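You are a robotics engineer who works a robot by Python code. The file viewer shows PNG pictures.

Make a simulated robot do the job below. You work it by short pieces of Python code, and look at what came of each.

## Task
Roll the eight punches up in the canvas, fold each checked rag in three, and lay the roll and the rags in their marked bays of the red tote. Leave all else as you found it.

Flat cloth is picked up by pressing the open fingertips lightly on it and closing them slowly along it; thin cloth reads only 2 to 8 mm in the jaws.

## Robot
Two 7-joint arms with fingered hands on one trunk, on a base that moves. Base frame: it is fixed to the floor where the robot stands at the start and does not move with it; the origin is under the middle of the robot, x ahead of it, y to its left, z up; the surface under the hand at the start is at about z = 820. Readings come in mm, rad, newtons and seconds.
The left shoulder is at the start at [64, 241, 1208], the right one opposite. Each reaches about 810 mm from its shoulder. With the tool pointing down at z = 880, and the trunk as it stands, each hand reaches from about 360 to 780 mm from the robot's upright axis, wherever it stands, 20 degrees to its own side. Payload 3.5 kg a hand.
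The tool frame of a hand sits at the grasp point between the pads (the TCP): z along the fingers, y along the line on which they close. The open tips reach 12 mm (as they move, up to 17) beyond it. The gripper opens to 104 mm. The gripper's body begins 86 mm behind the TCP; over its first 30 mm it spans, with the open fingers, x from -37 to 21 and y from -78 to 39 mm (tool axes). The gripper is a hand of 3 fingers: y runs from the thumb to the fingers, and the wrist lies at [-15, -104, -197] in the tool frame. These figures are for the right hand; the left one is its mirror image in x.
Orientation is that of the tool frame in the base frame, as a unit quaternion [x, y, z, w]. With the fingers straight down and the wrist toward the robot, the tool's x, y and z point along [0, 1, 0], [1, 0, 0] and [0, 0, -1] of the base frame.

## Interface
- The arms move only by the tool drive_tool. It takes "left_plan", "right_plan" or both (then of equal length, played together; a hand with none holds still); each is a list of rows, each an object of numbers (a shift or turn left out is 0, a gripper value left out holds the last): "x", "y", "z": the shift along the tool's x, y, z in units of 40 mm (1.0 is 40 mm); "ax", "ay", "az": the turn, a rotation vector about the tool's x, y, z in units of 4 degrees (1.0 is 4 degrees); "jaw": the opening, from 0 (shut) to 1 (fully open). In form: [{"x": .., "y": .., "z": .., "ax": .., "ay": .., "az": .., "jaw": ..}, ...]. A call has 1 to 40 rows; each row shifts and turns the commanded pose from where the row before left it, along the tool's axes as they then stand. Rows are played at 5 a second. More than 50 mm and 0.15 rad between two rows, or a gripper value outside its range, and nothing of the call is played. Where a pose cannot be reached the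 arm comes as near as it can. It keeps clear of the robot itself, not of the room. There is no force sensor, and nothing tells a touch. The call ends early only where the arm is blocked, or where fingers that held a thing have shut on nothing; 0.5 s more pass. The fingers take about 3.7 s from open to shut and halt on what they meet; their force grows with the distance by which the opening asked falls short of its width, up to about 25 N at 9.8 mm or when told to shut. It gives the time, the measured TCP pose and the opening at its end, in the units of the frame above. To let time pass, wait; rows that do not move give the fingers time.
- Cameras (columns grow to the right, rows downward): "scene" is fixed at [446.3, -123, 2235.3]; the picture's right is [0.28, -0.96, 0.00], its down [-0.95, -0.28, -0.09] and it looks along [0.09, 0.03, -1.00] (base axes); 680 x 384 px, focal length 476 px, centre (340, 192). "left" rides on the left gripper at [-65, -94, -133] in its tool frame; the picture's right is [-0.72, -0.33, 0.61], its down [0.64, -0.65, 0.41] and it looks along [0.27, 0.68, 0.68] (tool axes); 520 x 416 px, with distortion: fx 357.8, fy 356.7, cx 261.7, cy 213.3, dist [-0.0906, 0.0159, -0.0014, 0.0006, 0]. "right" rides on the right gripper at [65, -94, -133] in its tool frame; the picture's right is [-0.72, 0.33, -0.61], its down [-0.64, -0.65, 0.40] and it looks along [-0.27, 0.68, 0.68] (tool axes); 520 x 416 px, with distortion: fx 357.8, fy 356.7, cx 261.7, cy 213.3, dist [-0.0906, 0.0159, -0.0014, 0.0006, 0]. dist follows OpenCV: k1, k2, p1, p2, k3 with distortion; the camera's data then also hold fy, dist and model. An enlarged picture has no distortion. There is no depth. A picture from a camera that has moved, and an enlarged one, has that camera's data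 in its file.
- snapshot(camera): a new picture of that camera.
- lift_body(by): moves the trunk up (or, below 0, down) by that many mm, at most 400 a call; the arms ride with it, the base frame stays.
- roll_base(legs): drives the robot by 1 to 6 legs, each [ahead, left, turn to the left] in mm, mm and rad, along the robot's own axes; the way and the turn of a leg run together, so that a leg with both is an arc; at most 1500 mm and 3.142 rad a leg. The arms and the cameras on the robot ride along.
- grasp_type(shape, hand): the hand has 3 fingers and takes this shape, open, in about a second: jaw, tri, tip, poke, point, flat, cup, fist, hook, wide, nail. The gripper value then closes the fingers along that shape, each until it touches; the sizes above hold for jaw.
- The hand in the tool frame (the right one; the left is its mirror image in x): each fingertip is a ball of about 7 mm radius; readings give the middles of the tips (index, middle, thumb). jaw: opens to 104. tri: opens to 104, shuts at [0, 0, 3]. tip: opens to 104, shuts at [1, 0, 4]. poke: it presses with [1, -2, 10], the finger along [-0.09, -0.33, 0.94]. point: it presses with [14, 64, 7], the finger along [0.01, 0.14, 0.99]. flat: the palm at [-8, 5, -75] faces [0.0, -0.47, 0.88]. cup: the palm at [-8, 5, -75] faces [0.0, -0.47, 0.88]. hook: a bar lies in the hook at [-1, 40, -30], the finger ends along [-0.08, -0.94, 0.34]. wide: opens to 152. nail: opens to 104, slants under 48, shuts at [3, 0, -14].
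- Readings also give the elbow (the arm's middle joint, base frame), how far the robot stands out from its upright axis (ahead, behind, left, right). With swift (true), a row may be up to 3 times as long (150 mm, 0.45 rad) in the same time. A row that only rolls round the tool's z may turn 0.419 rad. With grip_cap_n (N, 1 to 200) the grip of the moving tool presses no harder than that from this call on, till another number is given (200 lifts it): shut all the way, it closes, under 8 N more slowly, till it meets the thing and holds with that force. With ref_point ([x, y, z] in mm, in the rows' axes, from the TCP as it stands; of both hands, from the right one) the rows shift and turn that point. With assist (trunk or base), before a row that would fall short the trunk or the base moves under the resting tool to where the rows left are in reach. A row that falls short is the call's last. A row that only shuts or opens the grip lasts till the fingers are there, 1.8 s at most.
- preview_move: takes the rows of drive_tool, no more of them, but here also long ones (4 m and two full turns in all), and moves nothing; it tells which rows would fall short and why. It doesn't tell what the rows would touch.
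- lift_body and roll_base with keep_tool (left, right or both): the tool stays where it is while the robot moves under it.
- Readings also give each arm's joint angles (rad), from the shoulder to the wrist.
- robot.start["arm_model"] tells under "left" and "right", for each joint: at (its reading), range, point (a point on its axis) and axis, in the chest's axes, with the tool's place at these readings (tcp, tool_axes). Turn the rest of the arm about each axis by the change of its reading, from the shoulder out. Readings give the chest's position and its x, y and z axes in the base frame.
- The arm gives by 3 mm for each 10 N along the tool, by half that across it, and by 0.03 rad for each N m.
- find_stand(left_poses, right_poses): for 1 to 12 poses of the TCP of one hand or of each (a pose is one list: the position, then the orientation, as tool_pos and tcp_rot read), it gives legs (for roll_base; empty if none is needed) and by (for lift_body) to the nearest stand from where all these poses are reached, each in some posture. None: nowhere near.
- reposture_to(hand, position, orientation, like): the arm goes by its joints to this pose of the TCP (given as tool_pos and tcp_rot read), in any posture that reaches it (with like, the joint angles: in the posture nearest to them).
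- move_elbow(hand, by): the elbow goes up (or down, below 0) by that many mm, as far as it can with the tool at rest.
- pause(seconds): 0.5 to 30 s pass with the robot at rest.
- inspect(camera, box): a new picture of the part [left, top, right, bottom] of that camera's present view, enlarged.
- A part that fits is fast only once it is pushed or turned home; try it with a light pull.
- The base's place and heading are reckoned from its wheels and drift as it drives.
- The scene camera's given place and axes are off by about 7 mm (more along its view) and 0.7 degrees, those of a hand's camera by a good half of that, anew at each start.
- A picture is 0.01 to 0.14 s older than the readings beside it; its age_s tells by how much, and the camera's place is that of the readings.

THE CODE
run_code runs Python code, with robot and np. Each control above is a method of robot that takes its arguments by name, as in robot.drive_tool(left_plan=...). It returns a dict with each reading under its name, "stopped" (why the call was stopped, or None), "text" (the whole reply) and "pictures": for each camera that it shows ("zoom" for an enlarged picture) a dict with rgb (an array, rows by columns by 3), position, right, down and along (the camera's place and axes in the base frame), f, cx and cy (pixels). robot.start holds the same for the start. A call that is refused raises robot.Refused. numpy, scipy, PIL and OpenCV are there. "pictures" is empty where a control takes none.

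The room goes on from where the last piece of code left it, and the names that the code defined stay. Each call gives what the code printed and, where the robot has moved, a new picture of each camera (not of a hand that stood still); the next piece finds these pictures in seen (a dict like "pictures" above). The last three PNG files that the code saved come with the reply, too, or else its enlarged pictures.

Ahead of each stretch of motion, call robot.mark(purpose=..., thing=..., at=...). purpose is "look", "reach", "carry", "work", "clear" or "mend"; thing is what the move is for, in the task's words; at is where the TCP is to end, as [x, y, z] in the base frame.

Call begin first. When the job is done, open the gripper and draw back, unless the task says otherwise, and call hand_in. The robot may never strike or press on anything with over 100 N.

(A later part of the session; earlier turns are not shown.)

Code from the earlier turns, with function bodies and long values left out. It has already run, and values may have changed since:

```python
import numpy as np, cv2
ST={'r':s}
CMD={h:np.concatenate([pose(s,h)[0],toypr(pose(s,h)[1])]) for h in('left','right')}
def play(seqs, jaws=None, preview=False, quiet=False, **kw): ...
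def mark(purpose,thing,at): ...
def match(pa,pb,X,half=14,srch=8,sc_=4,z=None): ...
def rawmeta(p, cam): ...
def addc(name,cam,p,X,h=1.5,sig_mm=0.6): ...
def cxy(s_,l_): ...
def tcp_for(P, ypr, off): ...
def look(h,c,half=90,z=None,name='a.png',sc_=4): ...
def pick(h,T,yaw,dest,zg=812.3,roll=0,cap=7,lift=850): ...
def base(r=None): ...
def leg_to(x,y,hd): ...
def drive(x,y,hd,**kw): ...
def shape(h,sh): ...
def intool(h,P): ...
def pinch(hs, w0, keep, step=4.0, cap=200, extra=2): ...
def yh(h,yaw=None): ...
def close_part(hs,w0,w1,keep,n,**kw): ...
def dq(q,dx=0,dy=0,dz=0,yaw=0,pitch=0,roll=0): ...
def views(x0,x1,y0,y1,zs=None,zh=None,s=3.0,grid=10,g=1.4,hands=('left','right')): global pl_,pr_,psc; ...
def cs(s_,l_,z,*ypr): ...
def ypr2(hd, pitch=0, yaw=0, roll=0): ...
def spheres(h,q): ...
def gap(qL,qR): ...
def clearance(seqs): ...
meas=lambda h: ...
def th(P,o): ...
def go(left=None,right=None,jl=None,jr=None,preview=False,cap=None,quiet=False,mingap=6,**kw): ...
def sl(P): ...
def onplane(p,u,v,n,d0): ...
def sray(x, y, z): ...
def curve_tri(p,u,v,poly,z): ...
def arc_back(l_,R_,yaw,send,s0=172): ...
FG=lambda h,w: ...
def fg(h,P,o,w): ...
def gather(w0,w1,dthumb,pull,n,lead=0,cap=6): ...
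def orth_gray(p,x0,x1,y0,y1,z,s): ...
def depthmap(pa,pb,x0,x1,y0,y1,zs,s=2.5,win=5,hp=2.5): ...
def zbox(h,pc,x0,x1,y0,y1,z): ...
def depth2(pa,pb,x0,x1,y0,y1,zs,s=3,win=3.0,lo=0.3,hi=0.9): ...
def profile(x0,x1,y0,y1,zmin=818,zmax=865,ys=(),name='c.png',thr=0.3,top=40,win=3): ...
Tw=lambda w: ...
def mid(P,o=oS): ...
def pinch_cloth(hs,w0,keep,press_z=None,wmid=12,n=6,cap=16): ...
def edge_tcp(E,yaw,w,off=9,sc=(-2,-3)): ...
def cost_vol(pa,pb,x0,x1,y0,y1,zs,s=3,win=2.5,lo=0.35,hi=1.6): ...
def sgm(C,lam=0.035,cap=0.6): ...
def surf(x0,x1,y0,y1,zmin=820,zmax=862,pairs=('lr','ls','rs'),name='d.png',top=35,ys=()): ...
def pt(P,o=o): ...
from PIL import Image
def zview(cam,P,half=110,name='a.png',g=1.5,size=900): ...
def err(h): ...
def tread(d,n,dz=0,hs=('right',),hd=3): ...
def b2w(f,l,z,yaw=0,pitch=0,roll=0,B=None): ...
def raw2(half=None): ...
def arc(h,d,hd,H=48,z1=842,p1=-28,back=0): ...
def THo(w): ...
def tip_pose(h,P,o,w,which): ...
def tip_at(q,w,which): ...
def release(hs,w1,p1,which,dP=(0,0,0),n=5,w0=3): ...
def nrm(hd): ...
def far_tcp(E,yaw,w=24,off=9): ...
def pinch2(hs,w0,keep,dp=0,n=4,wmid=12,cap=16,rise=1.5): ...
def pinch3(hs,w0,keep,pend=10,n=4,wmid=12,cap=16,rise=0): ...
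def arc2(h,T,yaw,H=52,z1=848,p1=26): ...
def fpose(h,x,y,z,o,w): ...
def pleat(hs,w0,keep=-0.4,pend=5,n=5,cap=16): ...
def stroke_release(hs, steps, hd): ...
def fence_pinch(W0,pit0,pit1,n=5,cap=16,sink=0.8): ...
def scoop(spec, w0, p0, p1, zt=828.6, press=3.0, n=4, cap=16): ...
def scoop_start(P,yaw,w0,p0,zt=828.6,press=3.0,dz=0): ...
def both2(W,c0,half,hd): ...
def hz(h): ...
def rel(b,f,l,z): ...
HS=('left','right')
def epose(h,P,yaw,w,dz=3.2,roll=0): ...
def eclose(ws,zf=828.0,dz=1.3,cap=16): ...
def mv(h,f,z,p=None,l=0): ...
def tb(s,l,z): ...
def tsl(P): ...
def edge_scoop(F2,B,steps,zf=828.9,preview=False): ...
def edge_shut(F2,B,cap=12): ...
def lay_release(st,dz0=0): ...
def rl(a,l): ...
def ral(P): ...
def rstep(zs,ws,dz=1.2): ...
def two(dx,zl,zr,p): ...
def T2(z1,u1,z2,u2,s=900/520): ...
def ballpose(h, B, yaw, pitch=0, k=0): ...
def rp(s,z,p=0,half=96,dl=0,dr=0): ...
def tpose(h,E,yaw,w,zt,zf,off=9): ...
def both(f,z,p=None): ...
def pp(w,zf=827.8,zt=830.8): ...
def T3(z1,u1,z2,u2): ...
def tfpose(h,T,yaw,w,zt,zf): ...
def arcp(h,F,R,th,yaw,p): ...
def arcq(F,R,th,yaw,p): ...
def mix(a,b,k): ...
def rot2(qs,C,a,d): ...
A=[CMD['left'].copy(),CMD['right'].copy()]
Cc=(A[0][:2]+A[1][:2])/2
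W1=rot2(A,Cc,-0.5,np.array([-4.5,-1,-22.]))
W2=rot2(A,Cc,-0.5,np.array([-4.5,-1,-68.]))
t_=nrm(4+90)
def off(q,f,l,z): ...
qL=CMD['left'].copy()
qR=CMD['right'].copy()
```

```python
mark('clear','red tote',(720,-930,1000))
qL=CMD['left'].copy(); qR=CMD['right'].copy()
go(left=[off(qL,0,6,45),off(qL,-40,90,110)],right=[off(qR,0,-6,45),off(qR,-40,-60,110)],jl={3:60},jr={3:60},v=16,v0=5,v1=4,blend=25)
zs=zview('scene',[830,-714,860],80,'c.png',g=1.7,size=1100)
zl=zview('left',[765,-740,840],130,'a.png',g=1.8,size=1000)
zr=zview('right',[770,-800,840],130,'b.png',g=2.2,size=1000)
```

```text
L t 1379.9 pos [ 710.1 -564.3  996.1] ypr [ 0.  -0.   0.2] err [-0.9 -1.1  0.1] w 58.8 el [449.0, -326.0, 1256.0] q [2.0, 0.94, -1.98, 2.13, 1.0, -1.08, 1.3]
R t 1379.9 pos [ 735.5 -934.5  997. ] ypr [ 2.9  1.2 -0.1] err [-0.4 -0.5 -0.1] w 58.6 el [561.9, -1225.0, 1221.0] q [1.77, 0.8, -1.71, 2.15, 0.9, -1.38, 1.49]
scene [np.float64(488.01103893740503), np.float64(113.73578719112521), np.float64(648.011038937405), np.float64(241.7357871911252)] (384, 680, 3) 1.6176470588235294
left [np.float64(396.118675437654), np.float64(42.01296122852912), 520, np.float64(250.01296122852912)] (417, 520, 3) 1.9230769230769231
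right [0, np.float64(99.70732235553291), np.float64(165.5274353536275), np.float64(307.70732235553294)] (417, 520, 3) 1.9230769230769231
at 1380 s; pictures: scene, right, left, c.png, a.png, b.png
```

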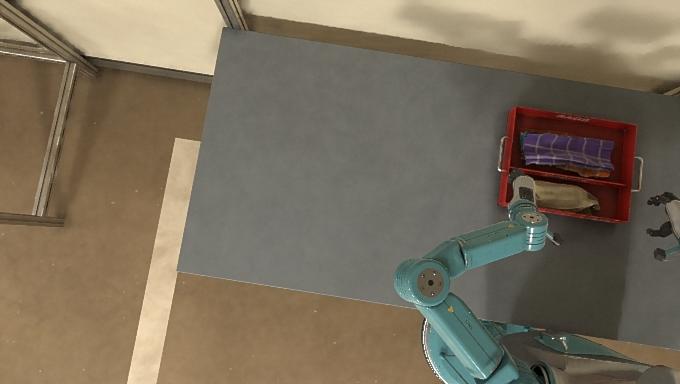

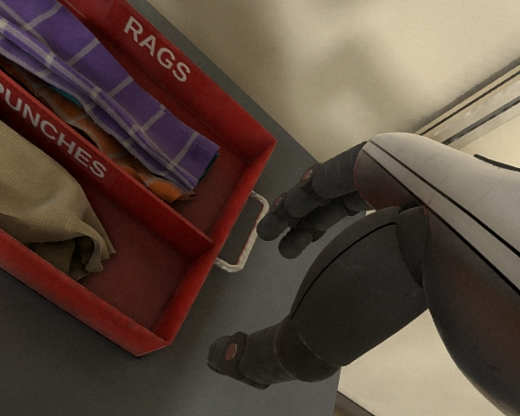

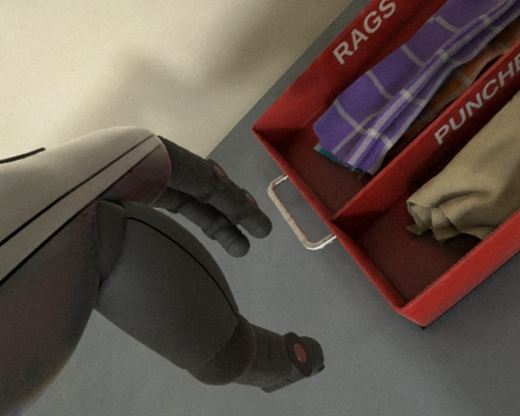

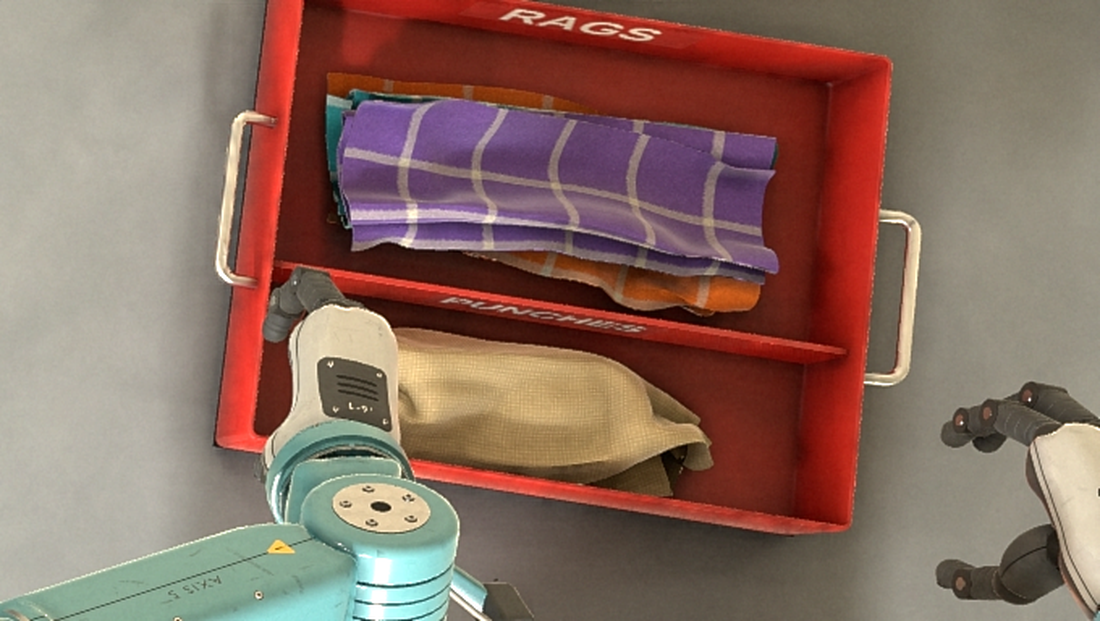

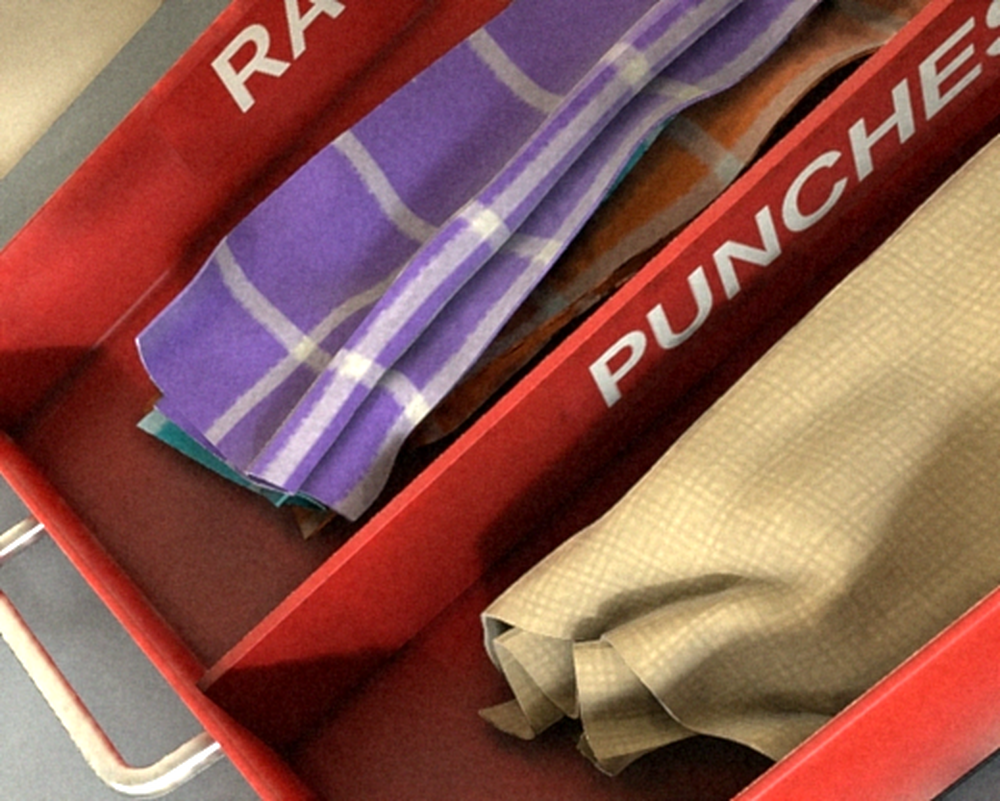

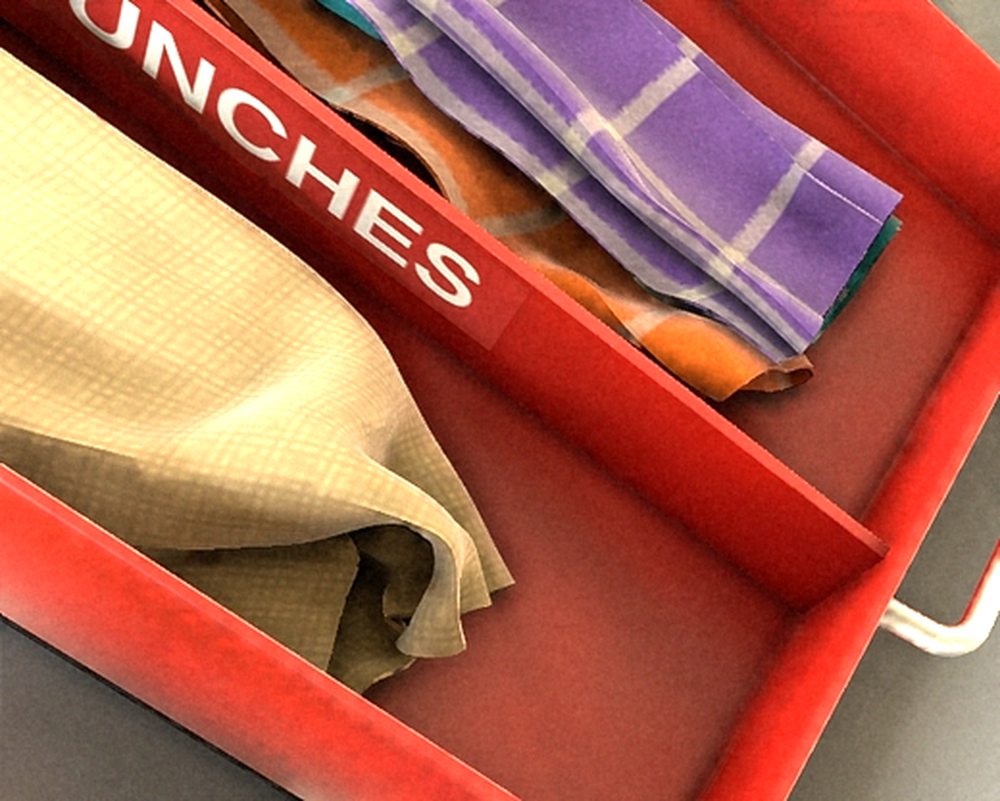

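```python
a=robot.start['pictures']['scene']['rgb']; b=robot.snapshot(camera='scene')['pictures']['scene']['rgb']
Image.fromarray(np.clip(np.vstack([a,b])*1.3,0,255).astype('uint8')).resize((1360,1536),Image.LANCZOS).save('a.png')
zr=zview('right',[765,-845,835],45,'b.png',g=3.0,size=900)
print(ST['r']['text'][-900:])
```

```text
right [np.float64(29.29136491758453), np.float64(210.40873261469645), np.float64(119.29136491758453), np.float64(282.4087326146964)] (417, 520, 3) 1.7307692307692308
8.8
left_shape: jaw
left_fingertips: [[-6.6, 37.2, 4.0], [11.2, 37.3, 4.3], [-0.1, -38.0, 2.7]]
left_joint angles: [2.0, 0.939, -1.983, 2.133, 1.0, -1.084, 1.295]
left_elbow: [449.0, -326.0, 1256.0]
right_tool_pos: [735.5, -934.5, 997.0]
right_tcp_rot: [0.689, 0.725, 0.007, 0.008]
right_gripper_width: 58.6
right_shape: jaw
right_fingertips: [[5.7, 36.6, 3.7], [-11.0, 37.3, 4.5], [-0.5, -38.4, 3.0]]
right_joint angles: [1.773, 0.799, -1.712, 2.154, 0.901, -1.377, 1.487]
right_elbow: [561.9, -1225.0, 1221.0]
left joints allow a turn about the tool's z of: [3.665, -2.094]
right joints allow a turn about the tool's z of: [2.269, -3.84]
trunk travel left (down, up): [-304.0, 450.0]
robot x, y, heading: [226.9, -819.8, 0.084]
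stands out: [570.0, 240.0, 540.0, 500.0]
chest position: [276.0, -810.9, 1209.4]
chest axes: [[0.9886, 0.0842, -0.1246], [-0.0849, 0.9964, 0.0], [0.1241, 0.0106, 0.9922]]
at 1380 s; pictures: a.png, b.png
```

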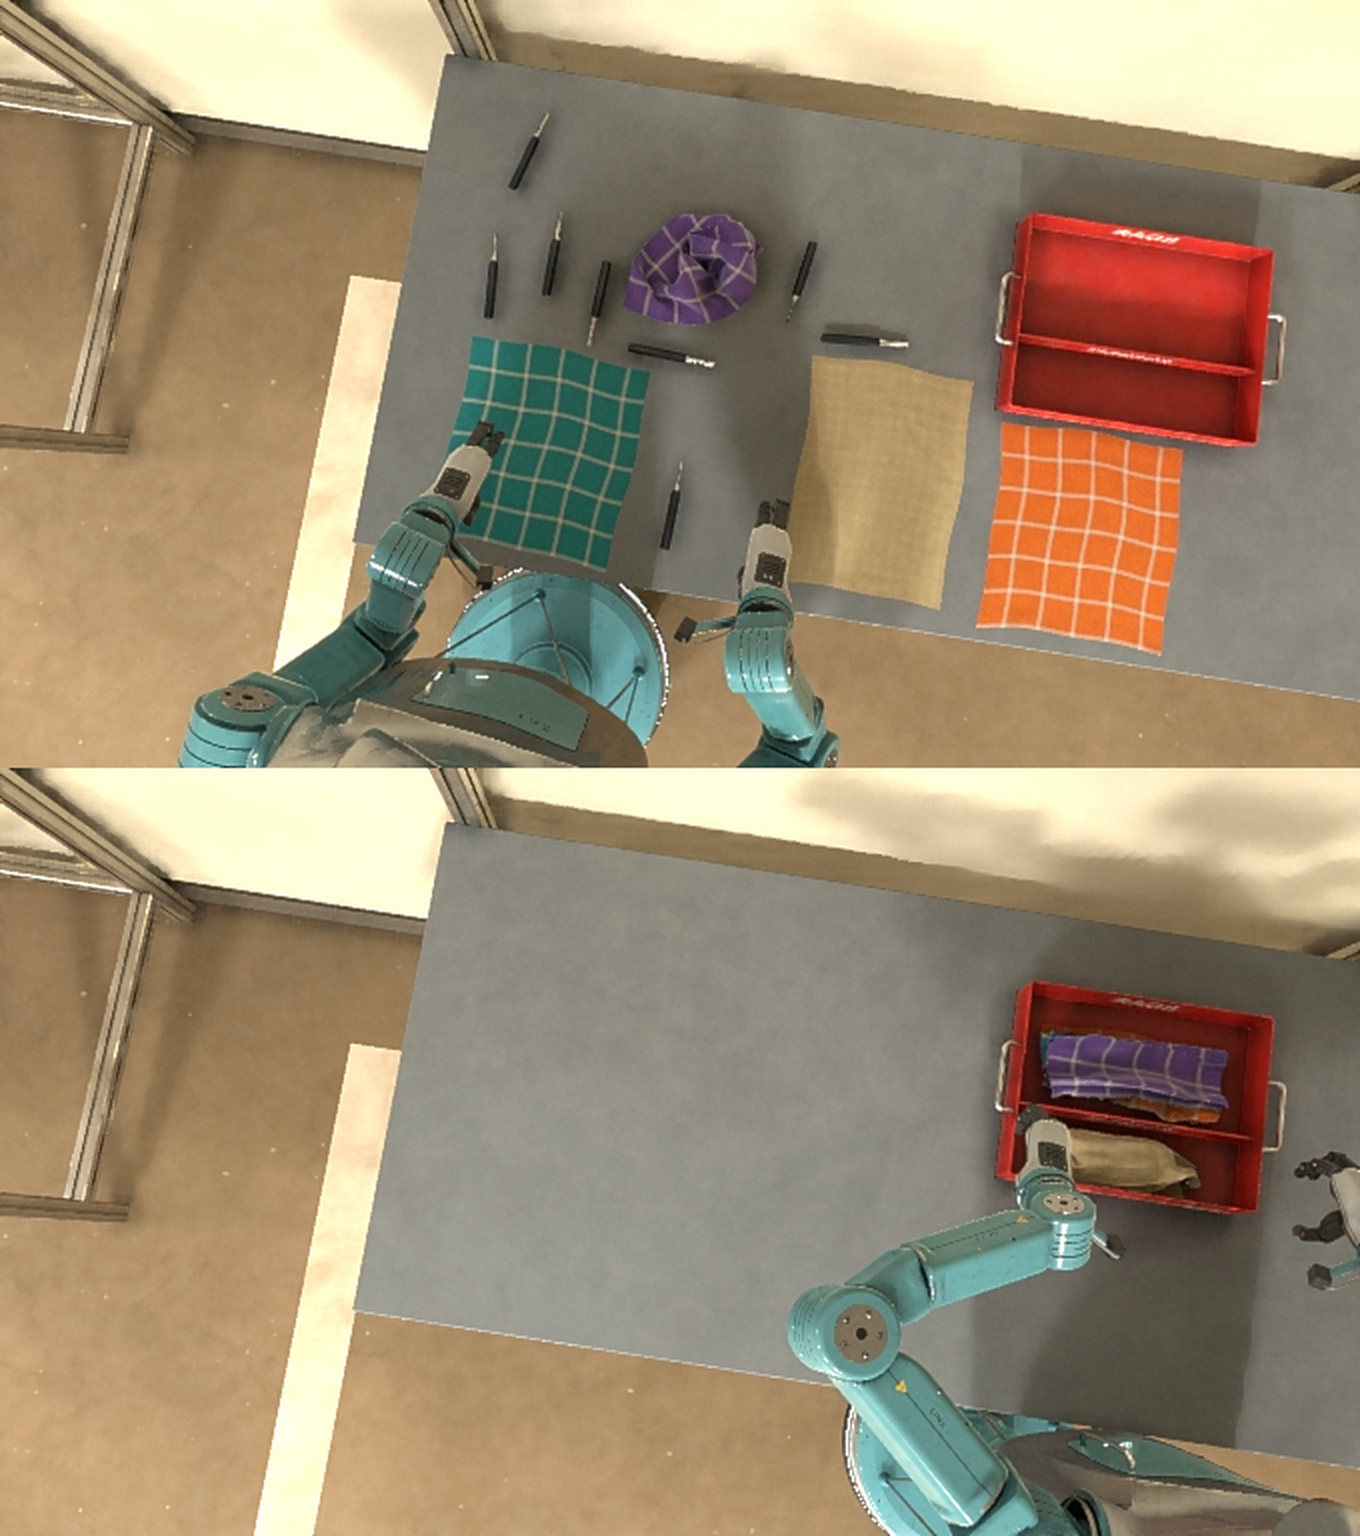

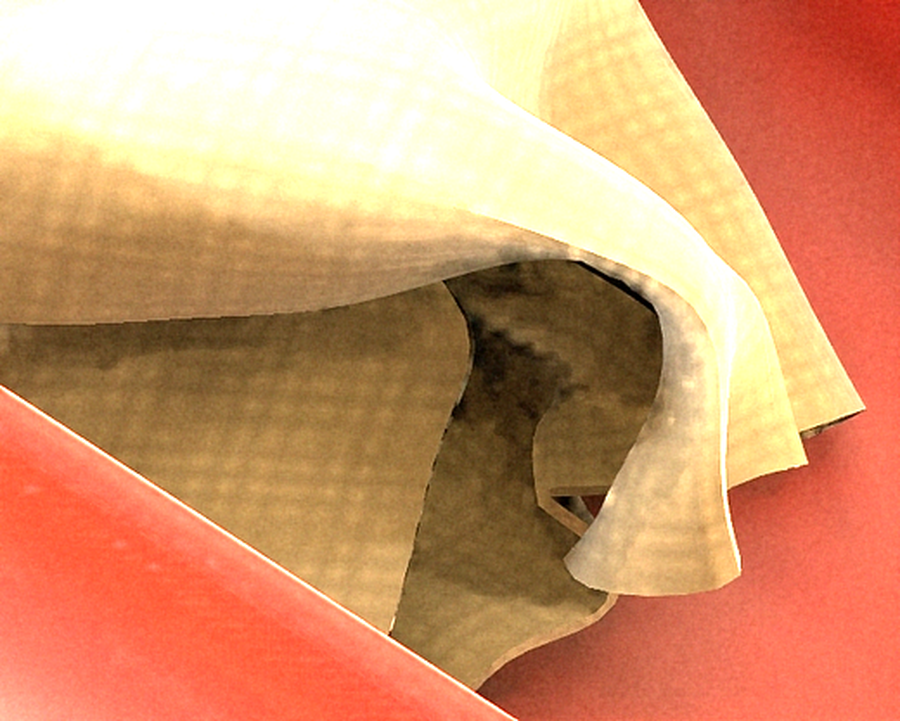

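Request:
hand_in()

```text
Handed in.
```

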